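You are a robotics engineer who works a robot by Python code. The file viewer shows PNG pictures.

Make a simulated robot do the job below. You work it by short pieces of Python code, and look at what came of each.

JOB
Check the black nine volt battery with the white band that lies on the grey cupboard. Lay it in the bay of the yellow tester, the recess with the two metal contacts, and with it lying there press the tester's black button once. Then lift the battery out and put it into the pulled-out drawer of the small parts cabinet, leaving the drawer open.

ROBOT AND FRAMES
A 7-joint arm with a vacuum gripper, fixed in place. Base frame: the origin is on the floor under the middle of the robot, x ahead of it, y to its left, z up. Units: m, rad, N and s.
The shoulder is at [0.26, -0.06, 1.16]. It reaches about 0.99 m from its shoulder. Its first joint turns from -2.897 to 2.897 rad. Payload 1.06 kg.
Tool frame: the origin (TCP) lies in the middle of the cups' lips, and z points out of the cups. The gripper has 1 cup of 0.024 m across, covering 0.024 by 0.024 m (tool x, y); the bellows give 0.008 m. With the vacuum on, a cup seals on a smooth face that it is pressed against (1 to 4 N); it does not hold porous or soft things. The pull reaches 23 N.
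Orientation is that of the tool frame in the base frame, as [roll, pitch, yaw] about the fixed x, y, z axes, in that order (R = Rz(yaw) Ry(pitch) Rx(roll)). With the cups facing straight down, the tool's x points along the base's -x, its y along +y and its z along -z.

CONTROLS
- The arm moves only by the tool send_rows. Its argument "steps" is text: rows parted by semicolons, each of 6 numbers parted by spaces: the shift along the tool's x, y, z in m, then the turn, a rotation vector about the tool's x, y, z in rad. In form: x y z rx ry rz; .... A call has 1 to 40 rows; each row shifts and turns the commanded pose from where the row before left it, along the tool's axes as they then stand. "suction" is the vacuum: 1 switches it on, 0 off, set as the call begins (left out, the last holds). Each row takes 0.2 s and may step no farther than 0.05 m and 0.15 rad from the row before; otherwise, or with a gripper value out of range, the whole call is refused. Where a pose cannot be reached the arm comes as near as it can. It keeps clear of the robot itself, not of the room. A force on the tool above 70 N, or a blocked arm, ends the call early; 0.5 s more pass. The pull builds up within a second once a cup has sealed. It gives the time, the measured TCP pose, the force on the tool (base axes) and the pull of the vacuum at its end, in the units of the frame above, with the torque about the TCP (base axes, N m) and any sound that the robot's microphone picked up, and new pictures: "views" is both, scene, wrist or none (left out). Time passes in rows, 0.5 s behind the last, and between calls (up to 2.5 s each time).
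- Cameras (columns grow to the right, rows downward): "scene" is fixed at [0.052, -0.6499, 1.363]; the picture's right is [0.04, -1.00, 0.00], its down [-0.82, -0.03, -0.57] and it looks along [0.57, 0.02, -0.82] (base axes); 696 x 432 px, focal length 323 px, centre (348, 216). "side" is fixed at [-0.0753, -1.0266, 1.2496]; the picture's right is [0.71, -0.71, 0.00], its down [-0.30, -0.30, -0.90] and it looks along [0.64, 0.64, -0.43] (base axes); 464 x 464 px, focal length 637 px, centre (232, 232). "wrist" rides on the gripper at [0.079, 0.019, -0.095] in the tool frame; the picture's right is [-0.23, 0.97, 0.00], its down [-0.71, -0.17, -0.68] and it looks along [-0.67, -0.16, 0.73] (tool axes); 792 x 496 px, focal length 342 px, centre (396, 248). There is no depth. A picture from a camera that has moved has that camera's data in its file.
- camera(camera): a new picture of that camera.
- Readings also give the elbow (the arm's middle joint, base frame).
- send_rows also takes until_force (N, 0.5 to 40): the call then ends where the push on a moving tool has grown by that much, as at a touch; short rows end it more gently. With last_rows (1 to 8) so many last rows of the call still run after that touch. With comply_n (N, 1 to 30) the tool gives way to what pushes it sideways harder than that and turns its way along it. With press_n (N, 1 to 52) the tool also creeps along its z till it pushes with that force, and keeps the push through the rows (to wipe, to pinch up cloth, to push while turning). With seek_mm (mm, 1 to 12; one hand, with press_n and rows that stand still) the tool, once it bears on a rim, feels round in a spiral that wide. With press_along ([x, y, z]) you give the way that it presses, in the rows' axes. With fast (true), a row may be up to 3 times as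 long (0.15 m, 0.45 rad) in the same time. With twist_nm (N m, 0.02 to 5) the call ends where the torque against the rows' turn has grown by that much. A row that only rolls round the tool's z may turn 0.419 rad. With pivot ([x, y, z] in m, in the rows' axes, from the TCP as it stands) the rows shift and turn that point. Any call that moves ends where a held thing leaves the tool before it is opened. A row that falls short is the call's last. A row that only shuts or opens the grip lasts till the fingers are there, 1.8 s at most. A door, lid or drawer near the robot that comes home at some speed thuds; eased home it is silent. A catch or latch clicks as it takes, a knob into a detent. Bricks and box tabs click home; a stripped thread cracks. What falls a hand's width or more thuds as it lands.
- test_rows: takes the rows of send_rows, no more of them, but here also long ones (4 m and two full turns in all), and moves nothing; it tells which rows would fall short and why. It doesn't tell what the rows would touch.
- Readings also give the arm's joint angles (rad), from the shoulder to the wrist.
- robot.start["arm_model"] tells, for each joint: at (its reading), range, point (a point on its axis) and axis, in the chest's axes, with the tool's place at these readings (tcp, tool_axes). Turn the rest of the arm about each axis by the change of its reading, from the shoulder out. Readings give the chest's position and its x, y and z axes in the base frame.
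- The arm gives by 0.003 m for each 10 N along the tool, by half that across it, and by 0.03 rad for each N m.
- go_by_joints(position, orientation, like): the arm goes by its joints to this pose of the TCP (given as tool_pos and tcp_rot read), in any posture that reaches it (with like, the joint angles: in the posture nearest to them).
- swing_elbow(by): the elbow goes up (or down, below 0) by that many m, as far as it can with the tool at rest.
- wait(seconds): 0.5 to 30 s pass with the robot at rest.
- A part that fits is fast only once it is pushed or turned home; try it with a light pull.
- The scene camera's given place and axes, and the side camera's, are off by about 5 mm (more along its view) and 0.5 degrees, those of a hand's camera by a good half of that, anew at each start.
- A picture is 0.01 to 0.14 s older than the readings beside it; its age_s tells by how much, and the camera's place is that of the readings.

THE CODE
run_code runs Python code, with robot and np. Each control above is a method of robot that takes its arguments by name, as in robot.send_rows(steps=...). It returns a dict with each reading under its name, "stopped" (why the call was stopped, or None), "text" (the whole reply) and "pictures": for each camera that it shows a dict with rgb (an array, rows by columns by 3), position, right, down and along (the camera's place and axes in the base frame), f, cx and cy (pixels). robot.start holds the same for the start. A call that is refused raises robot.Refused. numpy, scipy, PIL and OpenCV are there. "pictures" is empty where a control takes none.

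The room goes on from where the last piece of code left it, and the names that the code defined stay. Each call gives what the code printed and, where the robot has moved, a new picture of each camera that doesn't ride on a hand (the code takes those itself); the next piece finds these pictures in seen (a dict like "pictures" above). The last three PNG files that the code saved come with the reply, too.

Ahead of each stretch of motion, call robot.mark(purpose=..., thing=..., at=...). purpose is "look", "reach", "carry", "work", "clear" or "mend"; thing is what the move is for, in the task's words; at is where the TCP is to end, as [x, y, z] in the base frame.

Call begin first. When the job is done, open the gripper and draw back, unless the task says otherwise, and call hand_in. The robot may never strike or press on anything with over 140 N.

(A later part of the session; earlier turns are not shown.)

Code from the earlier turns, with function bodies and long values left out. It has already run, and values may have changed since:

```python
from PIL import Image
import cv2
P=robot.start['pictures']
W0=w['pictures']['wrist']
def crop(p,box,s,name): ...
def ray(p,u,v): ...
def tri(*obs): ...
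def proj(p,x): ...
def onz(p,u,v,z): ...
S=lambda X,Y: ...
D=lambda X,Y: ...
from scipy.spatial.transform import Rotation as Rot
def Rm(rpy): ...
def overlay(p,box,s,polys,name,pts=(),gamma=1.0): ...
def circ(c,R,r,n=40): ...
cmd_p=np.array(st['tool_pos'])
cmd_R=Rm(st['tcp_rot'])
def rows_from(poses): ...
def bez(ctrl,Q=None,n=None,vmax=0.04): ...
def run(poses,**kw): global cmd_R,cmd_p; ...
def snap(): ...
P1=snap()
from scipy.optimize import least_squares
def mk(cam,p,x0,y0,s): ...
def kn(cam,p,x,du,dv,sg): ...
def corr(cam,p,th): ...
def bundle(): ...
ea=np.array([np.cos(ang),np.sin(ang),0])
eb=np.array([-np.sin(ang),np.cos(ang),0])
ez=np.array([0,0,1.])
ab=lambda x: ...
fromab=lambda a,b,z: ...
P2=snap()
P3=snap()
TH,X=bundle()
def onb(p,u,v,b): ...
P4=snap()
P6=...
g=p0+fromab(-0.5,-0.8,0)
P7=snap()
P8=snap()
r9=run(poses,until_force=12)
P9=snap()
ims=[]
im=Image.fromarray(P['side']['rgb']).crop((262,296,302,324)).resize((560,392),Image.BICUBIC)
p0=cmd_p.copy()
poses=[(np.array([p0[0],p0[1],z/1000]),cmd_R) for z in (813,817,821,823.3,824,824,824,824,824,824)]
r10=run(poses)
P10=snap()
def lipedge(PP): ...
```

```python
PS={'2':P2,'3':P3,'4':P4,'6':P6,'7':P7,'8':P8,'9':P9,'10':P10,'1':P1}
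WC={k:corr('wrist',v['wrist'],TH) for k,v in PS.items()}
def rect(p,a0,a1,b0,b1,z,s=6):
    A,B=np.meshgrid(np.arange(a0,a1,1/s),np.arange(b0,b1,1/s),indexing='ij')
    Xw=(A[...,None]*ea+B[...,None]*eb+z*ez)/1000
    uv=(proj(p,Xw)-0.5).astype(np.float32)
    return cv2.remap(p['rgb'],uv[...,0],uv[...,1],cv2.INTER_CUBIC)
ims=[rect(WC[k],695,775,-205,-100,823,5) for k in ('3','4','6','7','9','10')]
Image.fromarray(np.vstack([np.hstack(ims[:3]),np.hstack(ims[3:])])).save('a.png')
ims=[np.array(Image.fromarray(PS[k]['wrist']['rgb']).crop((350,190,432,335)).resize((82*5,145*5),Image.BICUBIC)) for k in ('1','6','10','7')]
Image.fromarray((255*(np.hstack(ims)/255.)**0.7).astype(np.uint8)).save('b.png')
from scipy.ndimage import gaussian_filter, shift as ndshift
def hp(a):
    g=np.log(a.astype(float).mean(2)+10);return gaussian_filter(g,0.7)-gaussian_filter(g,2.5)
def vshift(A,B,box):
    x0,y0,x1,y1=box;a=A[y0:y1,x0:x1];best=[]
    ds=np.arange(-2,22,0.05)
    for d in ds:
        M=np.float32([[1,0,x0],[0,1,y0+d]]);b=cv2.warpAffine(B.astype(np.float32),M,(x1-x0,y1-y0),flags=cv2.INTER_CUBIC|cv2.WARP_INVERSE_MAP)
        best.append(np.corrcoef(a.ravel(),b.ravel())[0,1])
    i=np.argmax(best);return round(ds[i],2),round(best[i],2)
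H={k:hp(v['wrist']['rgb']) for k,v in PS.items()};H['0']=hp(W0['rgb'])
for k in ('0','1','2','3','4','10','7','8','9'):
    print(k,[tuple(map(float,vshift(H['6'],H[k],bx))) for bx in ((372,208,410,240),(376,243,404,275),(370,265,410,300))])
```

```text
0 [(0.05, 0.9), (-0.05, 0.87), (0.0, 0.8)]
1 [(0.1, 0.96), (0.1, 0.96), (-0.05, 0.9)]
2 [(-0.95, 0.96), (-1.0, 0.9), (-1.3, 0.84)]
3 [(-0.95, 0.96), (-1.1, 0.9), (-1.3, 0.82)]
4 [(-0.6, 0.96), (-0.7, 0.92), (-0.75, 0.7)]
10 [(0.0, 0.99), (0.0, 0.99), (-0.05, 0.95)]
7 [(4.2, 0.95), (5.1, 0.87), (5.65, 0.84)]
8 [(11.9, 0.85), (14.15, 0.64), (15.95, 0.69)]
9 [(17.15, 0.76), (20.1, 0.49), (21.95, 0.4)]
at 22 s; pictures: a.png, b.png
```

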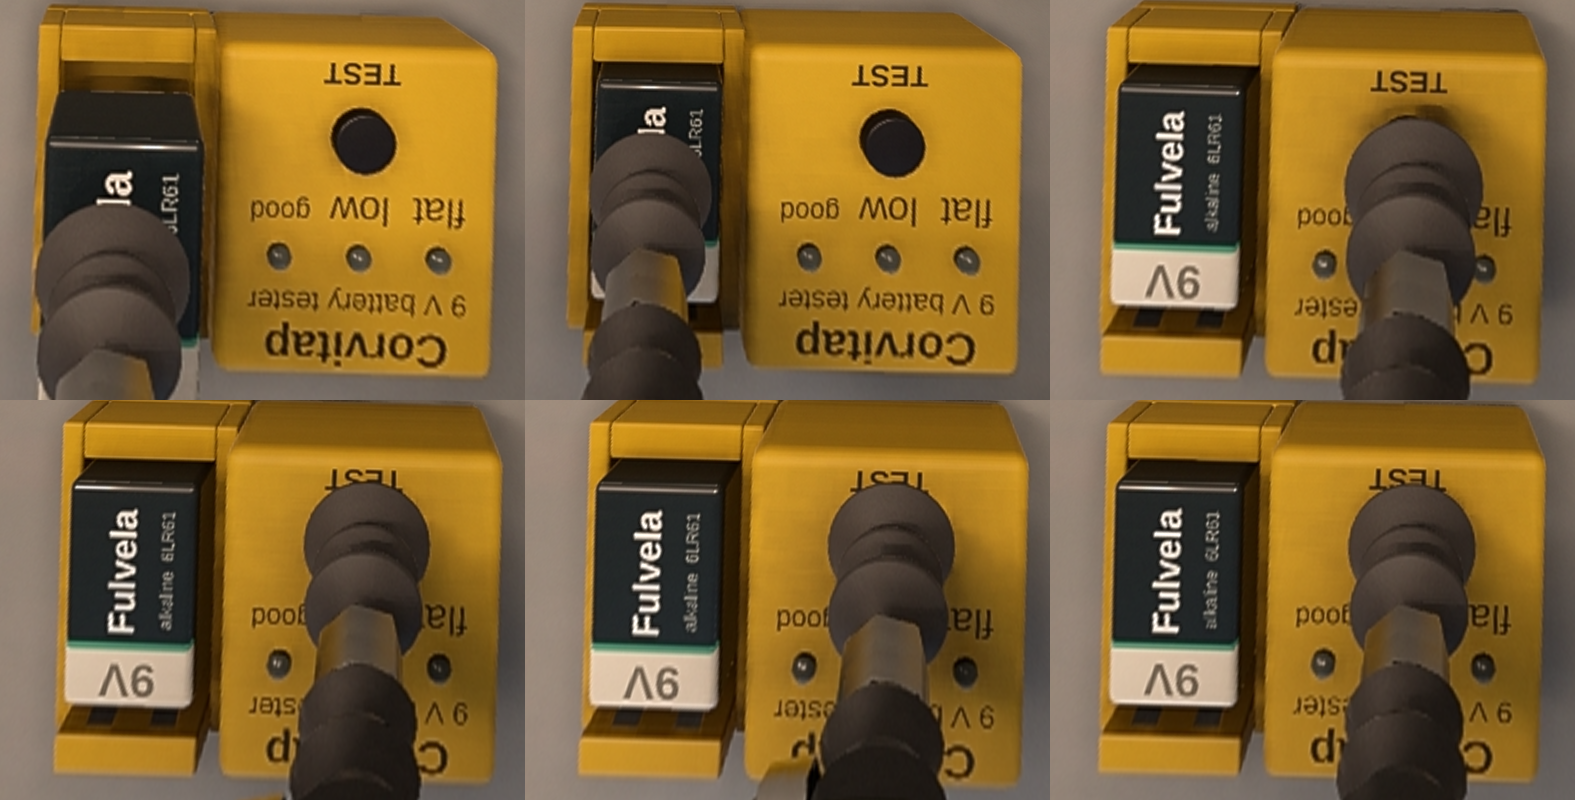

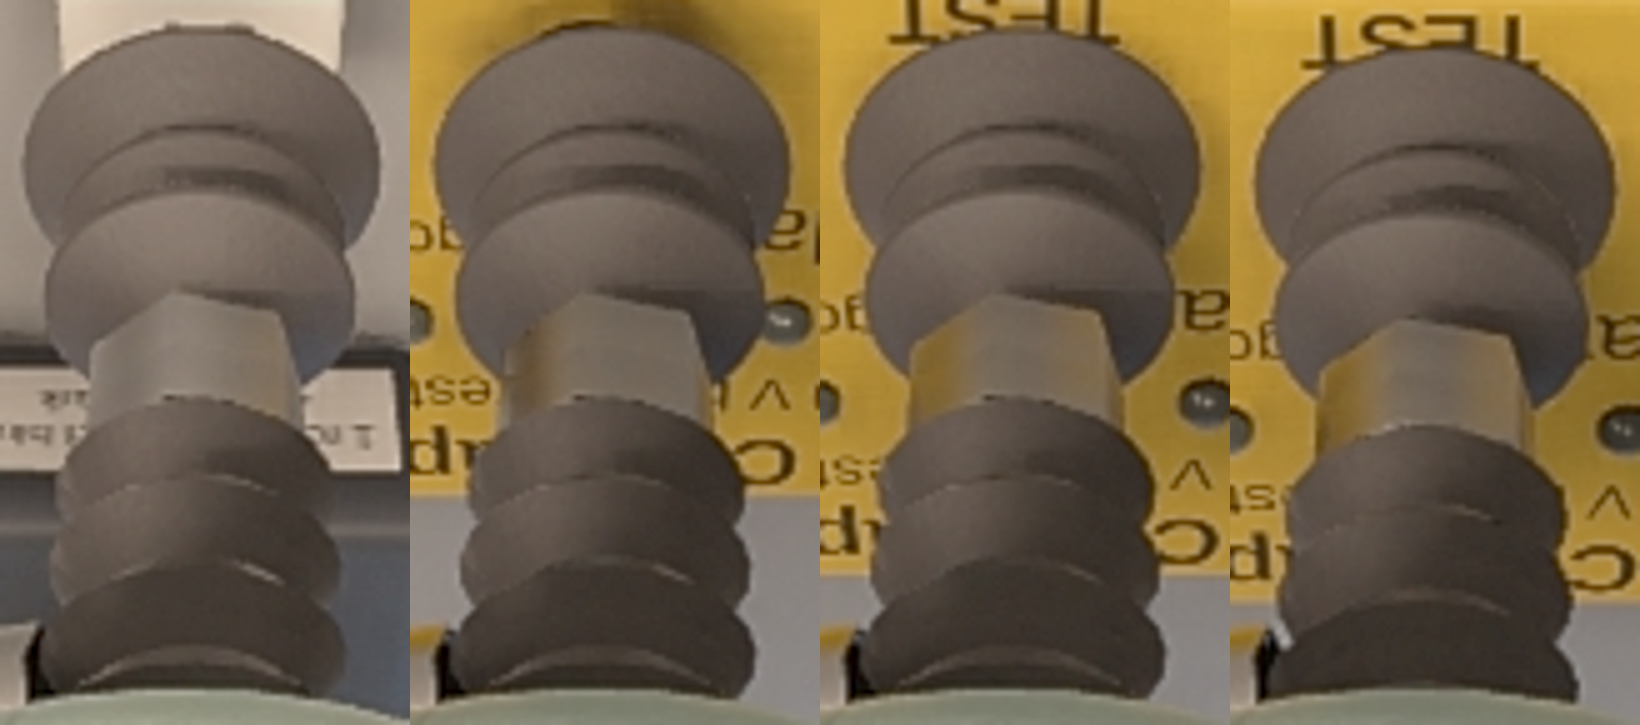

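```python
s=6;a0,a1,b0,b1=690,780,-210,-95
def gray(im):
    g=np.log(im[...,:2].astype(np.float32).mean(2)+20);return (gaussian_filter(g,1.0)-gaussian_filter(g,6)).astype(np.float32)
KS=['3','4','6','7','8','9','10']
RC={k:gray(rect(WC[k],a0,a1,b0,b1,822.5,s)) for k in KS}
def match(kr,k,a,b,ha,hb,sr=4):
    i,j=int(round((a-a0)*s)),int(round((b-b0)*s));ha=int(ha*s);hb=int(hb*s);m=sr*s
    T=RC[kr][i-ha:i+ha+1,j-hb:j+hb+1];I=RC[k][i-ha-m:i+ha+m+1,j-hb-m:j+hb+m+1]
    c=cv2.matchTemplate(I,T,cv2.TM_CCOEFF_NORMED);y,x=np.unravel_index(c.argmax(),c.shape)
    if not(0<y<2*m and 0<x<2*m):return None,0
    dy=.5*(c[y-1,x]-c[y+1,x])/(c[y-1,x]-2*c[y,x]+c[y+1,x]);dx=.5*(c[y,x-1]-c[y,x+1])/(c[y,x-1]-2*c[y,x]+c[y,x+1])
    return proj(WC[k],fromab(a0+(i+y+dy-m)/s,b0+(j+x+dx-m)/s,822.5)),c[y,x]
obs=[];pts0=[];kind=[]
def add(kr,a,b,kd,ks,ha=3,hb=2.2):
    i,j=int((a-a0)*s),int((b-b0)*s)
    if RC[kr][i-12:i+12,j-10:j+10].std()<0.06:return
    o=[(k,*match(kr,k,a,b,ha,hb)) for k in ks];o=[(k,uv) for k,uv,c in o if c>0.9]
    if len(o)>=3:
        for k,uv in o:obs.append((KS.index(k),len(pts0),uv))
        pts0.append([a,b]);kind.append(kd)
for a in (710,737.3,754.8,764.5):
    for b in np.arange(-153,-110,2.5):add('4',a,b,0,KS)
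for a in np.arange(719,756,3.):
    for b in (-181,-173.5):add('7',a,b,1,['6','7','8','9','10']+(['4'] if a<720 or (a<723 and b>-175) else []),2,3)
pts0=np.array(pts0);kind=np.array(kind);print(len(kind),kind.sum(),np.bincount([o[0] for o in obs]))
def camk(i,x):
    p=WC[KS[i]];t=x[6*i:6*i+6];q=dict(p);R=Rot.from_rotvec(t[3:]/1000).as_matrix()
    q['position']=p['position']+t[:3]/1000
    for n in('right','down','along'):q[n]=R@p[n]
    return q
ci=np.array([o[0] for o in obs]);pi=np.array([o[1] for o in obs]);UV=np.array([o[2] for o in obs])
def f(x):
    zz=x[42:44];pp=x[44:].reshape(-1,2);Xw=(pp[:,:1]*ea+pp[:,1:]*eb+zz[kind][:,None]*ez)/1000
    r=[(x[:42].reshape(7,6)/[.7,.7,.6,3,3,5]).ravel()]
    for i in range(7):
        m=ci==i;r.append(((proj(camk(i,x),Xw[pi[m]])-UV[m])/0.15).ravel())
    return np.concatenate(r)
sol=least_squares(f,np.r_[np.zeros(42),822.5,821.5,pts0.ravel()],loss='soft_l1');x=sol.x
print('rms px',0.15*np.sqrt(np.mean(sol.fun[42:]**2)),'face,batt z',x[42:44]);print(x[:42].reshape(7,6))
CK={k:camk(i,x) for i,k in enumerate(KS)}
for k in KS:print(k,ab(CK[k]['position']),'over face',round(CK[k]['position'][2]*1000-x[42],2))
zf,zb=x[42:44]
ims=[rect(CK[k],705,745,-152,-112,zf,12) for k in ('3','4','7','9','10')]+[rect(CK['4'],715,755,-200,-160,zb,12)]
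Image.fromarray((255*(np.vstack([np.hstack(ims[:3]),np.hstack(ims[3:])])/255.)**.7).astype(np.uint8)).save('a.png')
```

```text
49 21 [27 30 43 41 35 36 41]
rms px 0.3588925382368774 face,batt z [823.9988 823.2961]
[[ 0.9918 -0.3625 -0.5202 -1.4169 -2.0587  0.894 ]
 [-0.3681  0.041   0.999  -0.8638 -1.011  -6.9412]
 [ 0.1502  0.6815  0.3675  1.4205  1.283   0.7016]
 [-0.3765 -0.4047 -0.331  -0.6756 -1.1638  2.4518]
 [-1.0707  0.0101  0.5858  0.3933  0.8258 -0.6733]
 [-0.0013 -0.3467 -0.7163 -2.0338  2.0255  0.4118]
 [ 0.7966  0.5731 -0.1057 -0.2291  0.3745 -0.4194]]
3 [ 657.4 -179.2  937.8] over face 113.76
4 [ 658.4 -178.   914.9] over face 90.89
6 [ 647.5 -128.7  926.1] over face 102.06
7 [ 647.  -129.5  914. ] over face 89.95
8 [ 646.9 -129.2  910.2] over face 86.17
9 [ 646.9 -129.1  907.5] over face 83.49
10 [ 646.9 -128.9  917. ] over face 92.99
at 22 s; pictures: a.png
```

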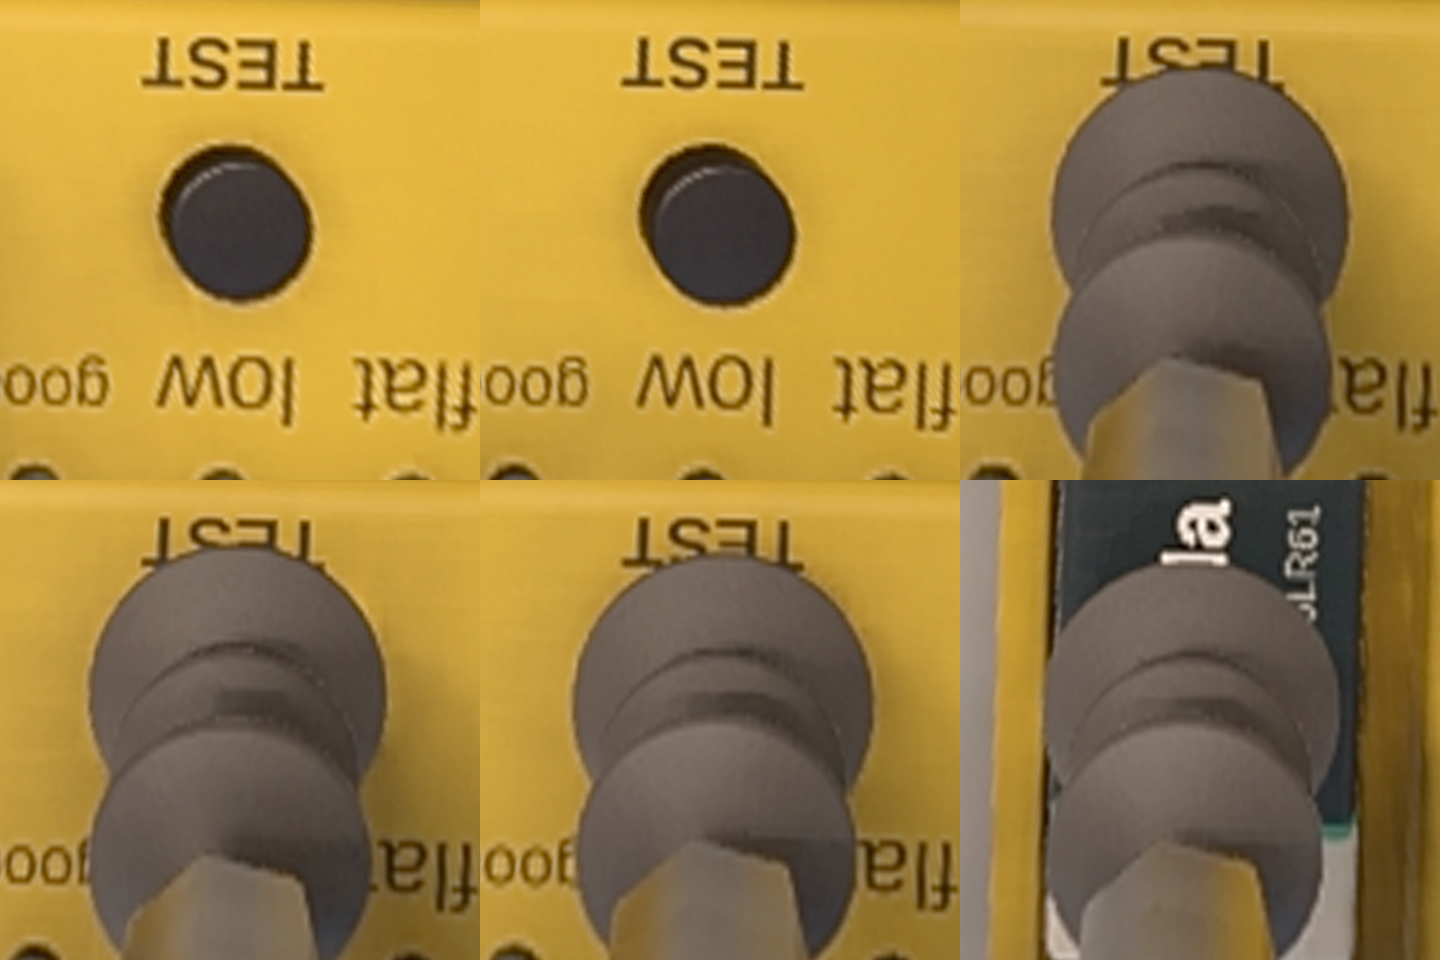

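```python
res=sol.fun[42:].reshape(-1,2)*0.15;order=np.concatenate([np.where(ci==i)[0] for i in range(7)])
e=np.zeros(len(ci));e[order]=np.linalg.norm(res,axis=1);print('outliers',(e>0.5).sum(),np.median(e))
ci0,pi0,UV0=ci.copy(),pi.copy(),UV.copy();keep=e<0.5
for k1 in (-0.04,-0.02,0,0.02,0.04):
    ci,pi=ci0[keep],pi0[keep];d=(UV0[keep]-[396,248])/341.9;UV=d*(1+k1*(d**2).sum(1,keepdims=True))*341.9+[396,248]
    s2=least_squares(f,x,loss='soft_l1');y=s2.x
    print(k1,'cost',round(s2.cost,1),'batt-face',round(y[43]-y[42],2),[round(float(camk(i,y)['position'][2]*1000-y[42]),2) for i in range(7)])
ci,pi,UV=ci0[keep],pi0[keep],UV0[keep]
# side camera
Sc=corr('side',P['side'],TH)
fr=[robot.camera(camera='side')['pictures']['side']['rgb'].astype(float) for _ in range(6)]
S10=np.mean(fr,0)
def yel(a):
    a=a.astype(float);return a[...,0]
from matplotlib.path import Path
```

```text
outliers 2 0.05678979893239688
-0.04 cost 67.6 batt-face -1.61 [113.67, 91.07, 100.47, 88.52, 84.8, 82.17, 91.54]
-0.02 cost 45.8 batt-face -1.21 [113.76, 91.03, 101.29, 89.26, 85.51, 82.85, 92.29]
0 cost 39.7 batt-face -0.71 [113.76, 90.88, 102.05, 89.95, 86.17, 83.48, 92.98]
0.02 cost 51.3 batt-face -0.19 [113.53, 90.66, 102.72, 90.55, 86.75, 84.03, 93.6]
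0.04 cost 71.5 batt-face 0.26 [113.28, 90.45, 103.35, 91.13, 87.3, 84.56, 94.19]
Traceback (most recent call last):
  File "code21", line 16, in <module>
    from matplotlib.path import Path
ModuleNotFoundError: No module named 'matplotlib'
at 22 s; pictures: none, as the robot has not moved
```

```python
from scipy.ndimage import map_coordinates
def edge_pts(img,cam,c,z,r,angs,w,chan=0,frac=0.5):
    a=img.astype(float)[...,chan];out=[]
    for t in np.radians(angs):
        d=np.cos(t)*ea+np.sin(t)*eb;c3=fromab(c[0],c[1],z)
        p=proj(cam,c3+d*r/1000);tn=proj(cam,c3+d*r/1000+np.cross(ez,d)*1e-4)-p;n=np.array([tn[1],-tn[0]]);n/=np.linalg.norm(n)
        if n@(p-proj(cam,c3))<0:n=-n
        ts=np.linspace(-w,w,81);q=p+ts[:,None]*n
        v=map_coordinates(a,[q[:,1]-.5,q[:,0]-.5],order=3)
        gr=np.gradient(v);i=gr.argmax();m=(abs(ts-ts[i])<1.0)&(gr>0)
        out.append(p+n*(ts[m]*gr[m]).sum()/gr[m].sum())
    return np.array(out)
def toplane(cam,uv,z): return np.array([[1000*onz(cam,u,v,z/1000)@ea,1000*onz(cam,u,v,z/1000)@eb] for u,v in uv])
def fitc(q,r=None):
    s=least_squares(lambda x:(np.hypot(q[:,0]-x[0],q[:,1]-x[1])-(r or x[2]))/0.1,[*q.mean(0),12],loss='soft_l1');return np.round(s.x,2),round(float(np.median(abs(s.fun))*.1),3)
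# button: base arc and top arc in wrist 3 and 4
for k in('3','4'):
    cb=(722.8,-132.7)
    qb=toplane(CK[k],edge_pts(PS[k]['wrist']['rgb'],CK[k],cb,zf,5.8,np.arange(135,296,5),2.5),zf)
    qt=toplane(CK[k],edge_pts(PS[k]['wrist']['rgb'],CK[k],cb,zf+2.5,5.8,np.arange(-45,116,5),2.5),zf)
    B,T=fitc(qb),fitc(qt);cp=ab(CK[k]['position']);Hh=cp[2]-zf
    print(k,B,T,'h',Hh*np.hypot(*(T[0][:2]-B[0][:2]))/np.hypot(*(T[0][:2]-cp[:2])))
LW={}
for k,c in(('7',(723.1,-132)),('8',(723,-132.2)),('9',(722.9,-132.2)),('10',(723.8,-131.7))):
    q=toplane(CK[k],edge_pts(PS[k]['wrist']['rgb'],CK[k],c,zf,12.3,np.r_[np.arange(65,140,3),np.arange(225,296,3)],2.5),zf);LW[k]=fitc(q);print('lip wrist',k,LW[k])
for k,img in(('4',P4['side']['rgb']),):
    qb=toplane(Sc,edge_pts(img,Sc,(722.8,-132.2),822.5,5.7,np.arange(180,361,10),1.8),822.5);print('side base',fitc(qb),fitc(qb,5.7))
    qt=toplane(Sc,edge_pts(img,Sc,(722.8,-132.2),825,5.7,np.arange(0,181,10),1.8),825);print('side top',fitc(qt),fitc(qt,5.6))
qb=toplane(Sc,edge_pts(P6['side']['rgb'],Sc,(722.8,-132.2),822.5,5.7,np.arange(190,351,10),1.8),822.5);print('side base6',fitc(qb),fitc(qb,5.7))
for k,img,b in(('7',P7['side']['rgb'],-131.5),('8',P8['side']['rgb'],-131.8),('9',P9['side']['rgb'],-131.8),('10',S10,-129.8)):
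    q=toplane(Sc,edge_pts(img,Sc,(722.8,b),822.5,12.1,np.arange(205,336,4),1.8),822.5)
    s_=least_squares(lambda x:(np.hypot(q[:,0]-x[0],q[:,1]-x[1])-12.2)/0.3,[722.8,b],loss='soft_l1');print('lip side',k,s_.x)
```

```text
3 (array([ 722.9, -132.9,    5.9]), 0.027) (array([ 724.24, -131.91,    5.99]), 0.027) h 2.315626741086923
4 (array([ 722.88, -132.9 ,    5.91]), 0.034) (array([ 724.66, -131.65,    5.98]), 0.026) h 2.445094684204071
lip wrist 7 (array([ 723.01, -132.03,   12.48]), 0.045)
lip wrist 8 (array([ 722.85, -132.24,   12.5 ]), 0.036)
lip wrist 9 (array([ 722.83, -132.23,   12.48]), 0.035)
lip wrist 10 (array([ 723.72, -131.8 ,   12.62]), 0.04)
side base (array([ 722.9 , -131.89,    5.52]), 0.125) (array([ 722.88, -131.62,   12.  ]), 0.136)
side top (array([ 722.8 , -131.32,    5.65]), 0.081) (array([ 722.8 , -131.26,   12.  ]), 0.067)
side base6 (array([ 723.02, -132.08,    5.31]), 0.095) (array([ 723.08, -131.46,   12.  ]), 0.147)
lip side 7 [ 722.6282 -130.7687]
lip side 8 [ 722.5604 -131.1483]
lip side 9 [ 722.6783 -131.1585]
lip side 10 [ 723.0305 -129.1532]
at 22 s; pictures: none, as the robot has not moved
```

```python
wa=robot.wait(seconds=3);print(wa['text'])
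p0=cmd_p.copy()
robot.mark(purpose='clear',thing="tester's black button",at=[float(p0[0]),float(p0[1]),0.829])
r11=run([(p0+[0,0,d/1000],cmd_R) for d in (1.5,3.8,5)])
wb=robot.wait(seconds=3);print(wb['text'])
P11=snap()
overlay(P11['wrist'],(170,80,500,360),4,[],'a.png',[],0.8)
overlay(P11['side'],(250,270,340,370),11,[],'b.png',[],0.8)
```

```text
time: 24.8
tool_pos: [0.4305, -0.5973, 0.8247]
tcp_rot: [3.141, -0.003, 2.604]
force: [1.1, -0.3, 0.4]
mean force: [-0.02, 0.16, -0.04]
torque: [-0.01, -0.01, 0.02]
pull: 0.1
joint angles: [1.094, 1.03, -0.068, 1.676, 0.138, 0.443, -0.719]
elbow: [0.4267, -0.3946, 1.3406]
chest position: [0.2614, -0.0021, 1.159]
chest axes: [[1.0, 0.0, -0.001], [0.0, 1.0, 0.0014], [0.001, -0.0014, 1.0]]
time: 25.7
tool_pos: [0.4291, -0.5944, 0.8298]
tcp_rot: [3.141, -0.003, 2.604]
force: [-0.1, 0.5, -0.6]
torque: [0.01, -0.01, -0.01]
pull: 0.1
joint angles: [1.094, 1.019, -0.07, 1.682, 0.138, 0.447, -0.719]
elbow: [0.428, -0.3925, 1.3437]
joints allow a turn about the tool's z of: [4.363, -3.316]
chest position: [0.2614, -0.0021, 1.159]
chest axes: [[1.0, 0.0, -0.0009], [0.0, 1.0, 0.0014], [0.0009, -0.0014, 1.0]]
cmd [ 0.43   -0.5965  0.829 ] stopped None
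time: 28.7
tool_pos: [0.4291, -0.5944, 0.8297]
tcp_rot: [3.141, -0.003, 2.604]
force: [-0.4, -1.2, -0.2]
mean force: [0.05, -0.09, -0.1]
torque: [0.03, 0.01, 0.03]
pull: 0.1
joint angles: [1.094, 1.019, -0.07, 1.682, 0.138, 0.447, -0.719]
elbow: [0.428, -0.3925, 1.3437]
chest position: [0.2614, -0.0021, 1.159]
chest axes: [[1.0, 0.0, -0.001], [0.0, 1.0, 0.0014], [0.001, -0.0014, 1.0]]
at 29 s; pictures: scene, side, a.png, b.png
```

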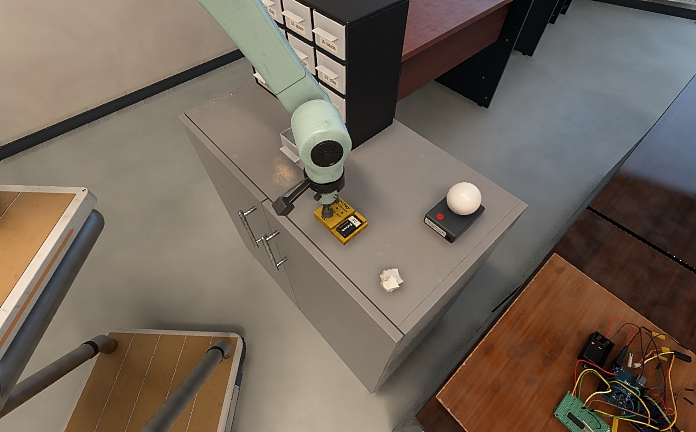

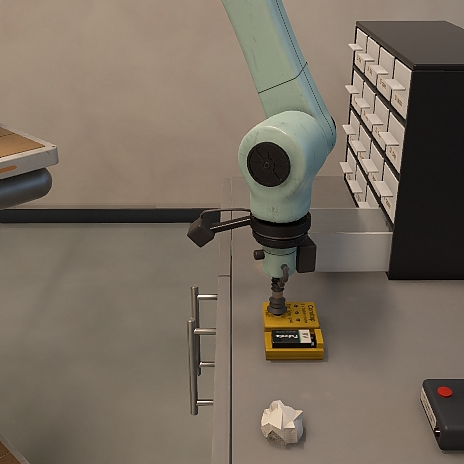

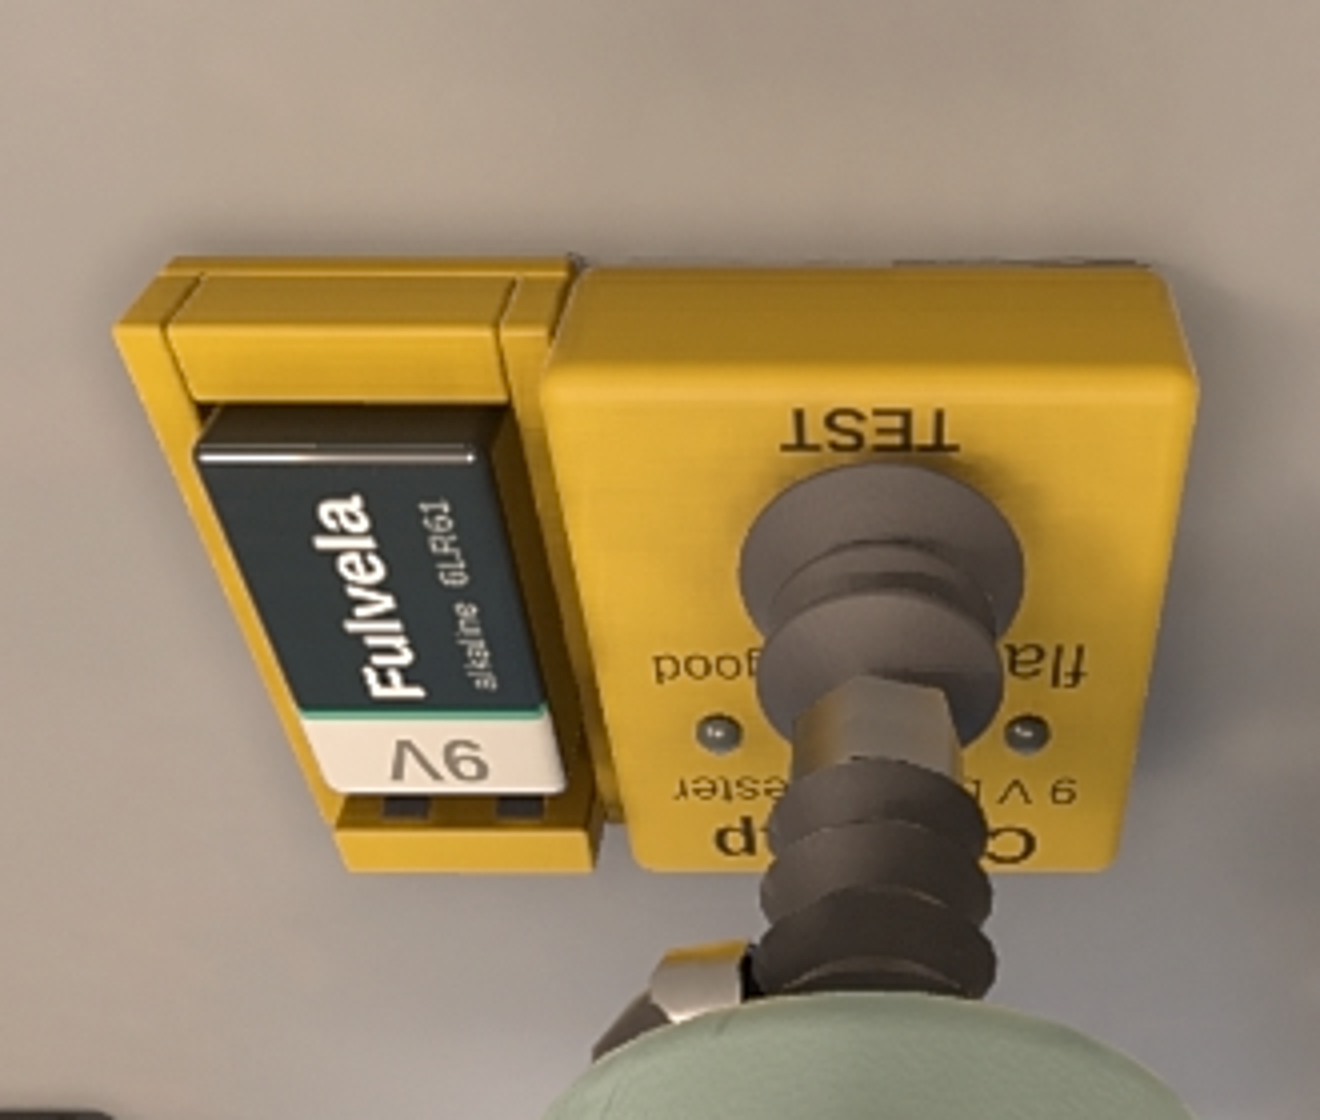

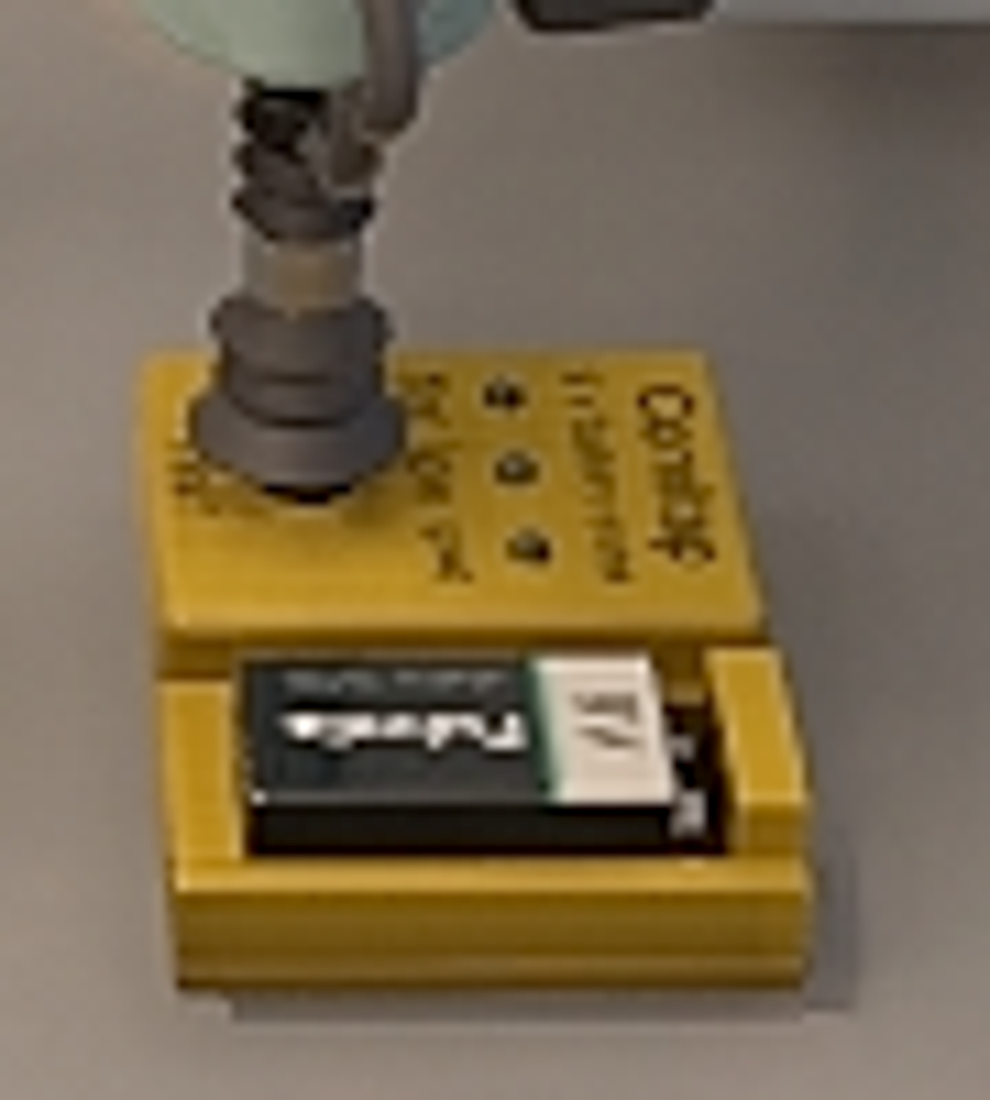

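```python
p0=cmd_p.copy();g=p0+fromab(0.4,10.0,0);g[2]=0.824
robot.mark(purpose='mend',thing="tester's black button, with the cup's rim",at=[float(a) for a in g])
poses=bez([g+[0,0,0.007],g+[0,0,0.006],g],n=5)
r12=run(poses+[poses[-1]]*4)
P12=snap()
overlay(P12['wrist'],(280,160,450,310),7,[],'a.png',[],0.7)
overlay(P12['side'],(250,270,340,370),11,[],'b.png',[],0.8)
H['12']=hp(P12['wrist']['rgb'])
print([tuple(map(float,vshift(H['6'],H['12'],bx))) for bx in ((372,208,410,240),(376,243,404,275),(370,265,410,300))])
```

```text
time: 30.6
tool_pos: [0.4369, -0.5892, 0.824]
tcp_rot: [3.141, -0.003, 2.604]
force: [0.3, 0.2, 0.4]
mean force: [0.31, 0.54, 1.28]
torque: [0.0, 0.01, 0.01]
pull: 0.0
joint angles: [1.077, 1.025, -0.07, 1.693, 0.143, 0.433, -0.709]
elbow: [0.4324, -0.3917, 1.3394]
joints allow a turn about the tool's z of: [4.363, -3.316]
chest position: [0.2614, -0.002, 1.159]
chest axes: [[1.0, 0.0, -0.001], [0.0, 1.0, 0.0013], [0.001, -0.0013, 1.0]]
cmd [ 0.4372 -0.5895  0.824 ] stopped None
[(2.2, 0.94), (2.7, 0.93), (3.0, 0.83)]
at 31 s; pictures: scene, side, a.png, b.png
```

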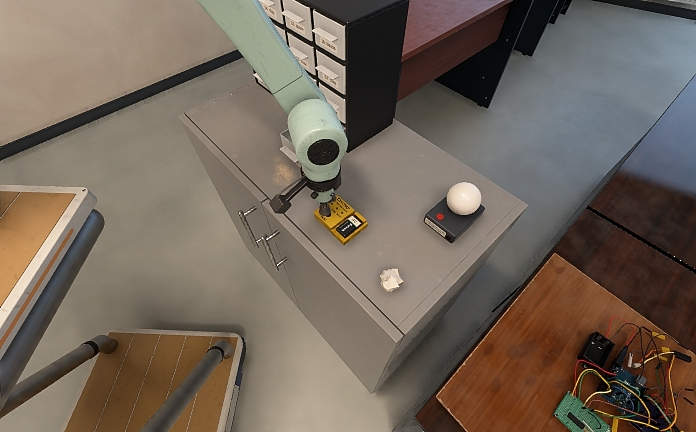

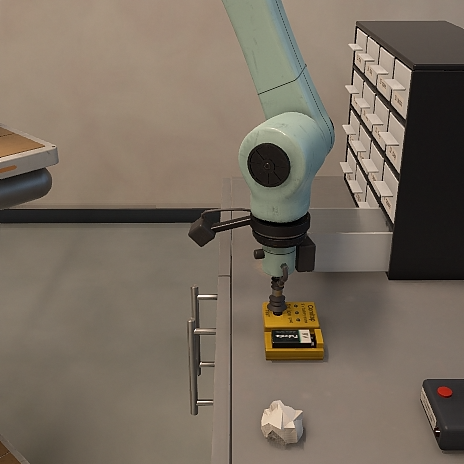

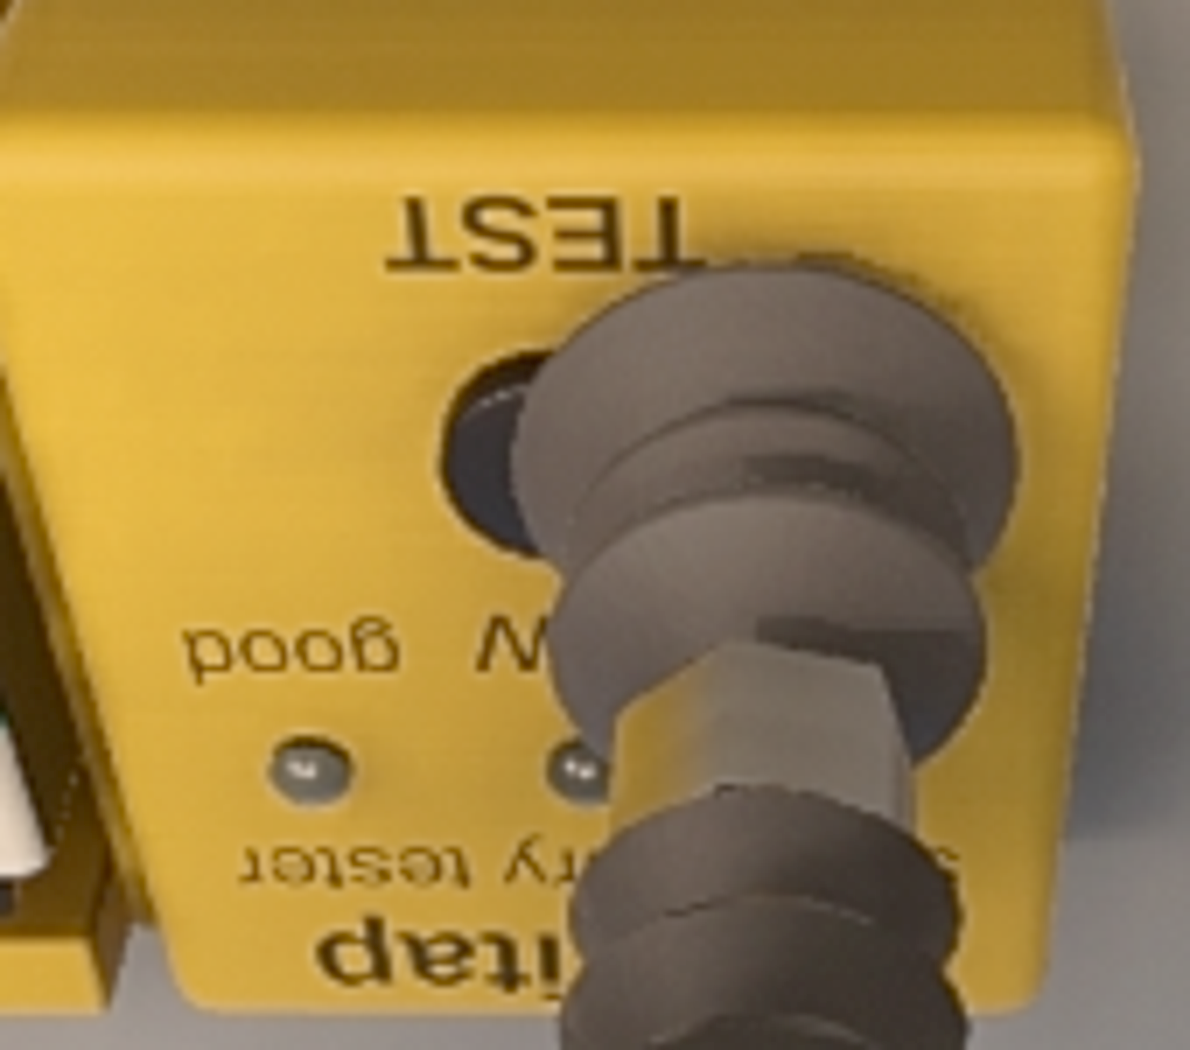

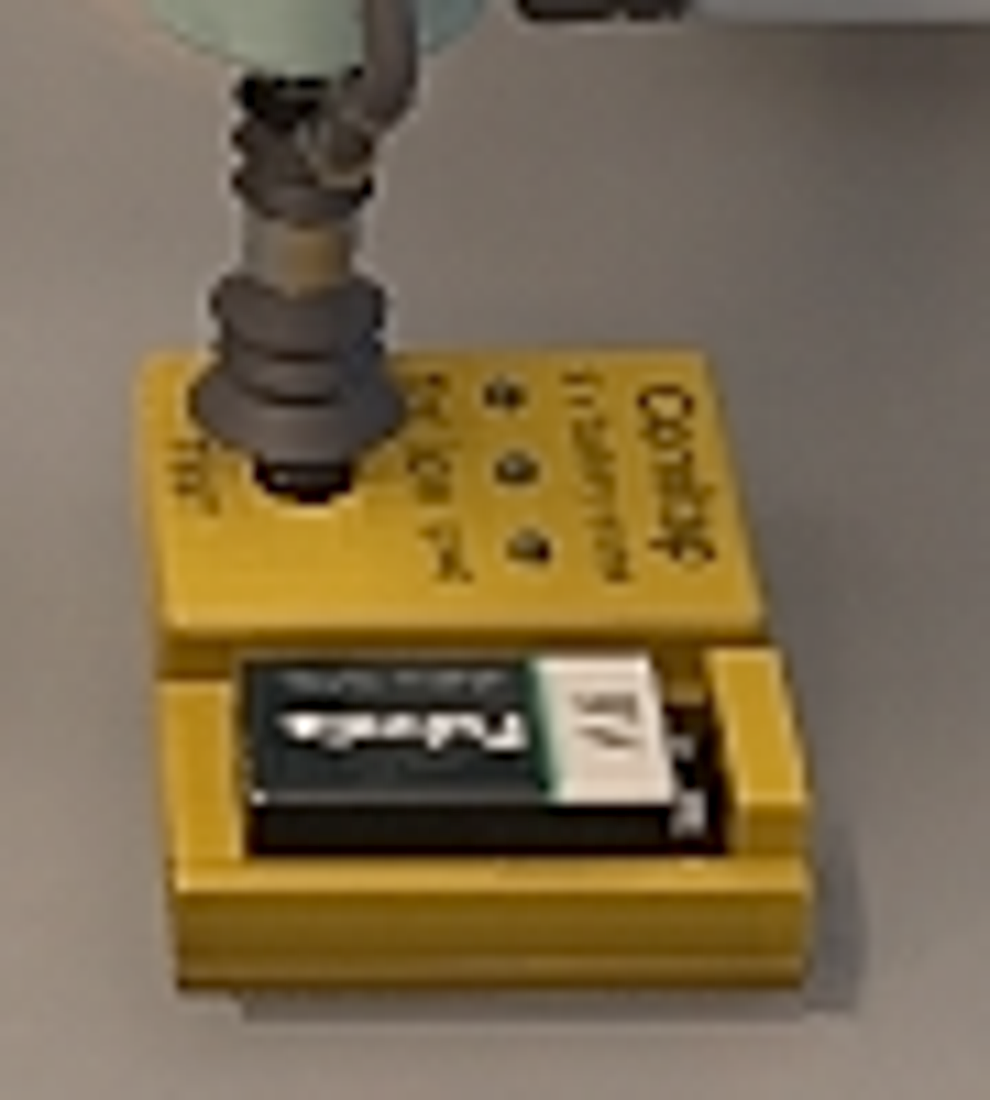

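```python
p0=cmd_p.copy()
robot.mark(purpose='work',thing="tester's black button",at=[float(p0[0]),float(p0[1]),0.815])
poses=[(p0-[0,0,d/1000],cmd_R) for d in (2,5,8,10.3,11.5,12)]
r13=run(poses,until_force=14)
P13=snap()
overlay(P13['wrist'],(280,160,450,320),7,[],'a.png',[],0.7)
overlay(P13['side'],(250,270,340,370),11,[],'b.png',[],0.8)
```

```text
time: 32.0
tool_pos: [0.4369, -0.5887, 0.816]
tcp_rot: [3.142, -0.006, 2.607]
force: [0.1, 0.4, 6.4]
torque: [-0.05, 0.0, 0.01]
pull: 0.0
joint angles: [1.079, 1.044, -0.068, 1.682, 0.143, 0.422, -0.707]
elbow: [0.4328, -0.3939, 1.3337]
joints allow a turn about the tool's z of: [4.363, -3.316]
chest position: [0.2613, -0.0018, 1.1591]
chest axes: [[1.0, 0.0, -0.0009], [0.0, 1.0, 0.0011], [0.0009, -0.0011, 1.0]]
heard: click
cmd [ 0.4372 -0.5895  0.812 ] stopped None
at 32 s; pictures: scene, side, a.png, b.png
```

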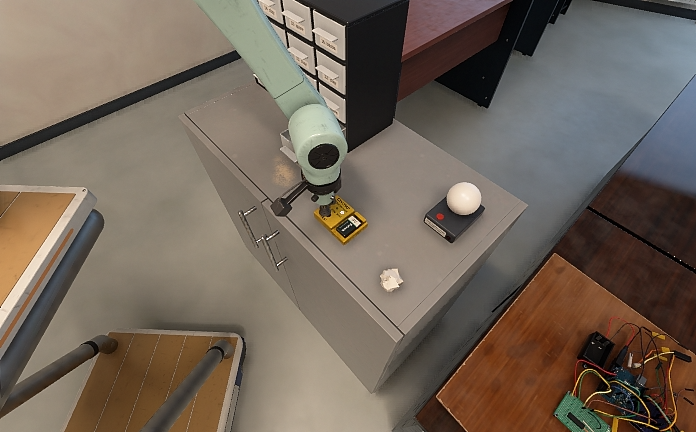

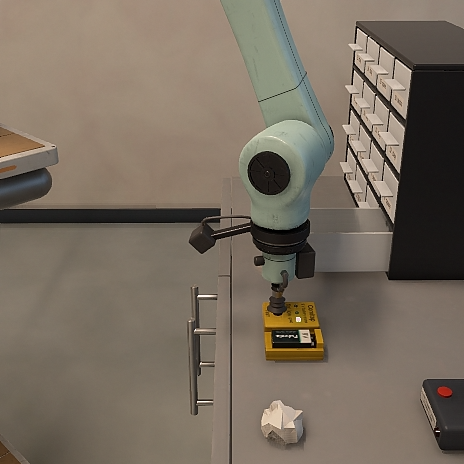

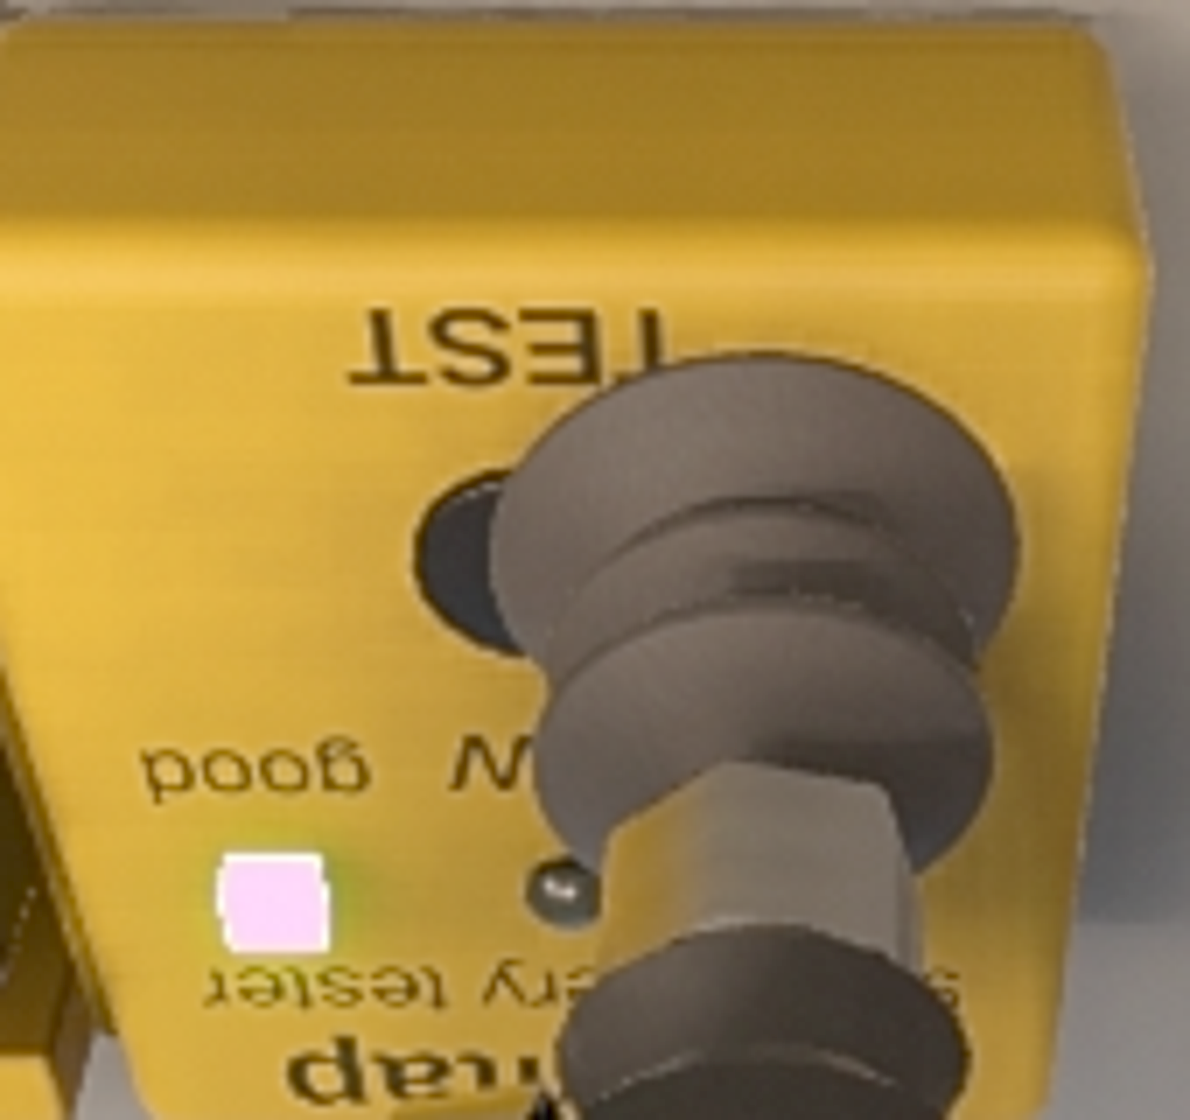

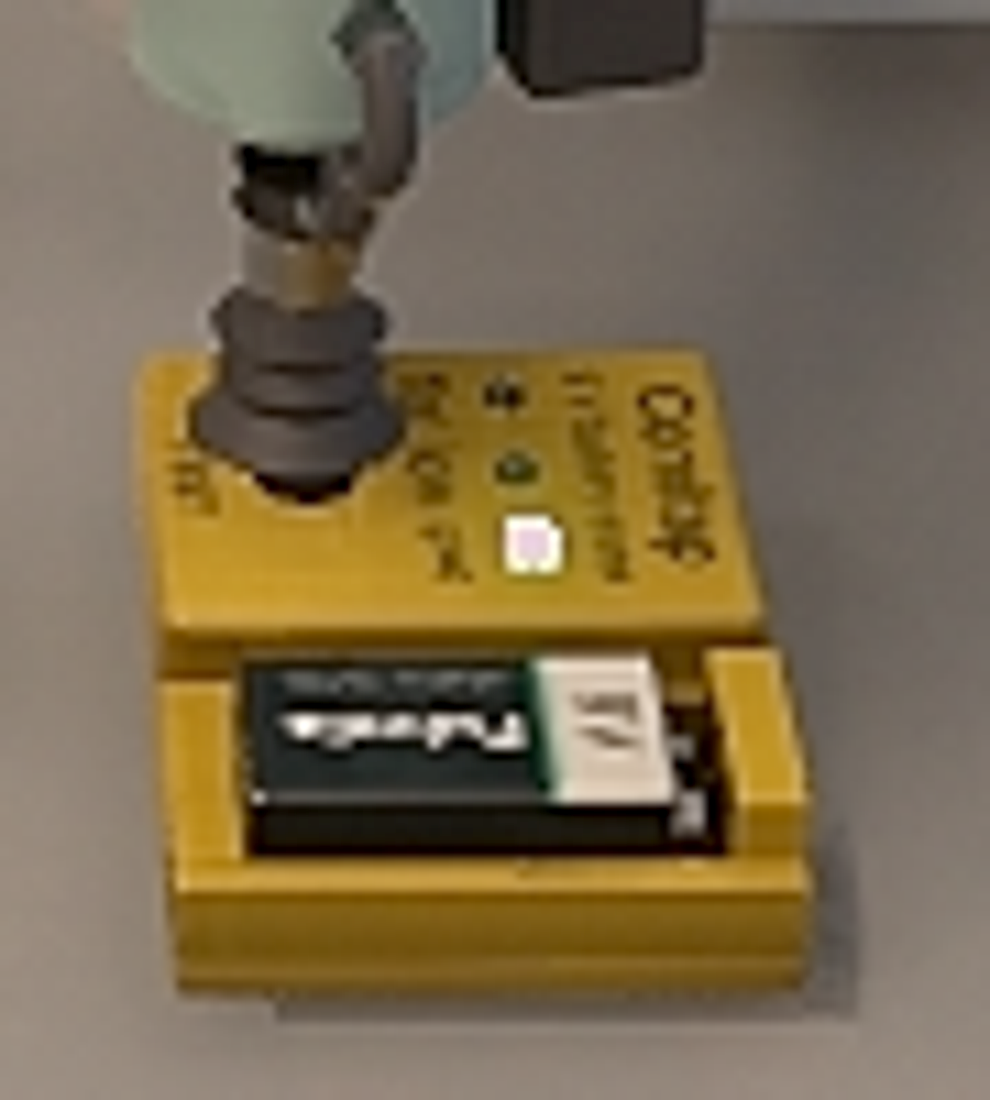

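```python
p0=cmd_p.copy();g=fromab(735.0,-179.9,821.3)
robot.mark(purpose='reach',thing='battery in the bay',at=[float(a) for a in g])
def at(k,z):
    q=p0*(1-k)+g*k;q[2]=z/1000;return (q,cmd_R)
poses=[at(0,816),at(0,825),at(0.02,834),at(0.2,840),at(0.5,842),at(0.8,840),at(0.97,834),at(1,829),at(1,826)]
r14=run(poses)
P14=snap()
overlay(P14['wrist'],(290,100,590,360),4,[],'a.png',[],0.7)
overlay(P14['side'],(250,270,340,370),11,[],'b.png',[],0.8)
overlay(P['side'],(280,10,464,290),4,[],'c.png',[],0.7)
print(ab(np.array(r14['tool_pos'])))
```

```text
time: 34.3
tool_pos: [0.4054, -0.6389, 0.8264]
tcp_rot: [3.137, -0.003, 2.602]
force: [0.5, 0.6, 0.6]
torque: [0.0, -0.05, -0.01]
pull: 0.1
joint angles: [1.173, 1.068, -0.056, 1.555, 0.099, 0.524, -0.75]
elbow: [0.4051, -0.4108, 1.3227]
joints allow a turn about the tool's z of: [4.363, -3.142]
chest position: [0.2614, -0.0022, 1.159]
chest axes: [[1.0, -0.0001, -0.0009], [0.0001, 1.0, 0.0014], [0.0009, -0.0014, 1.0]]
cmd [ 0.406  -0.6386  0.826 ] stopped None
[ 734.8 -180.5  826.4]
at 34 s; pictures: scene, side, a.png, b.png, c.png
```

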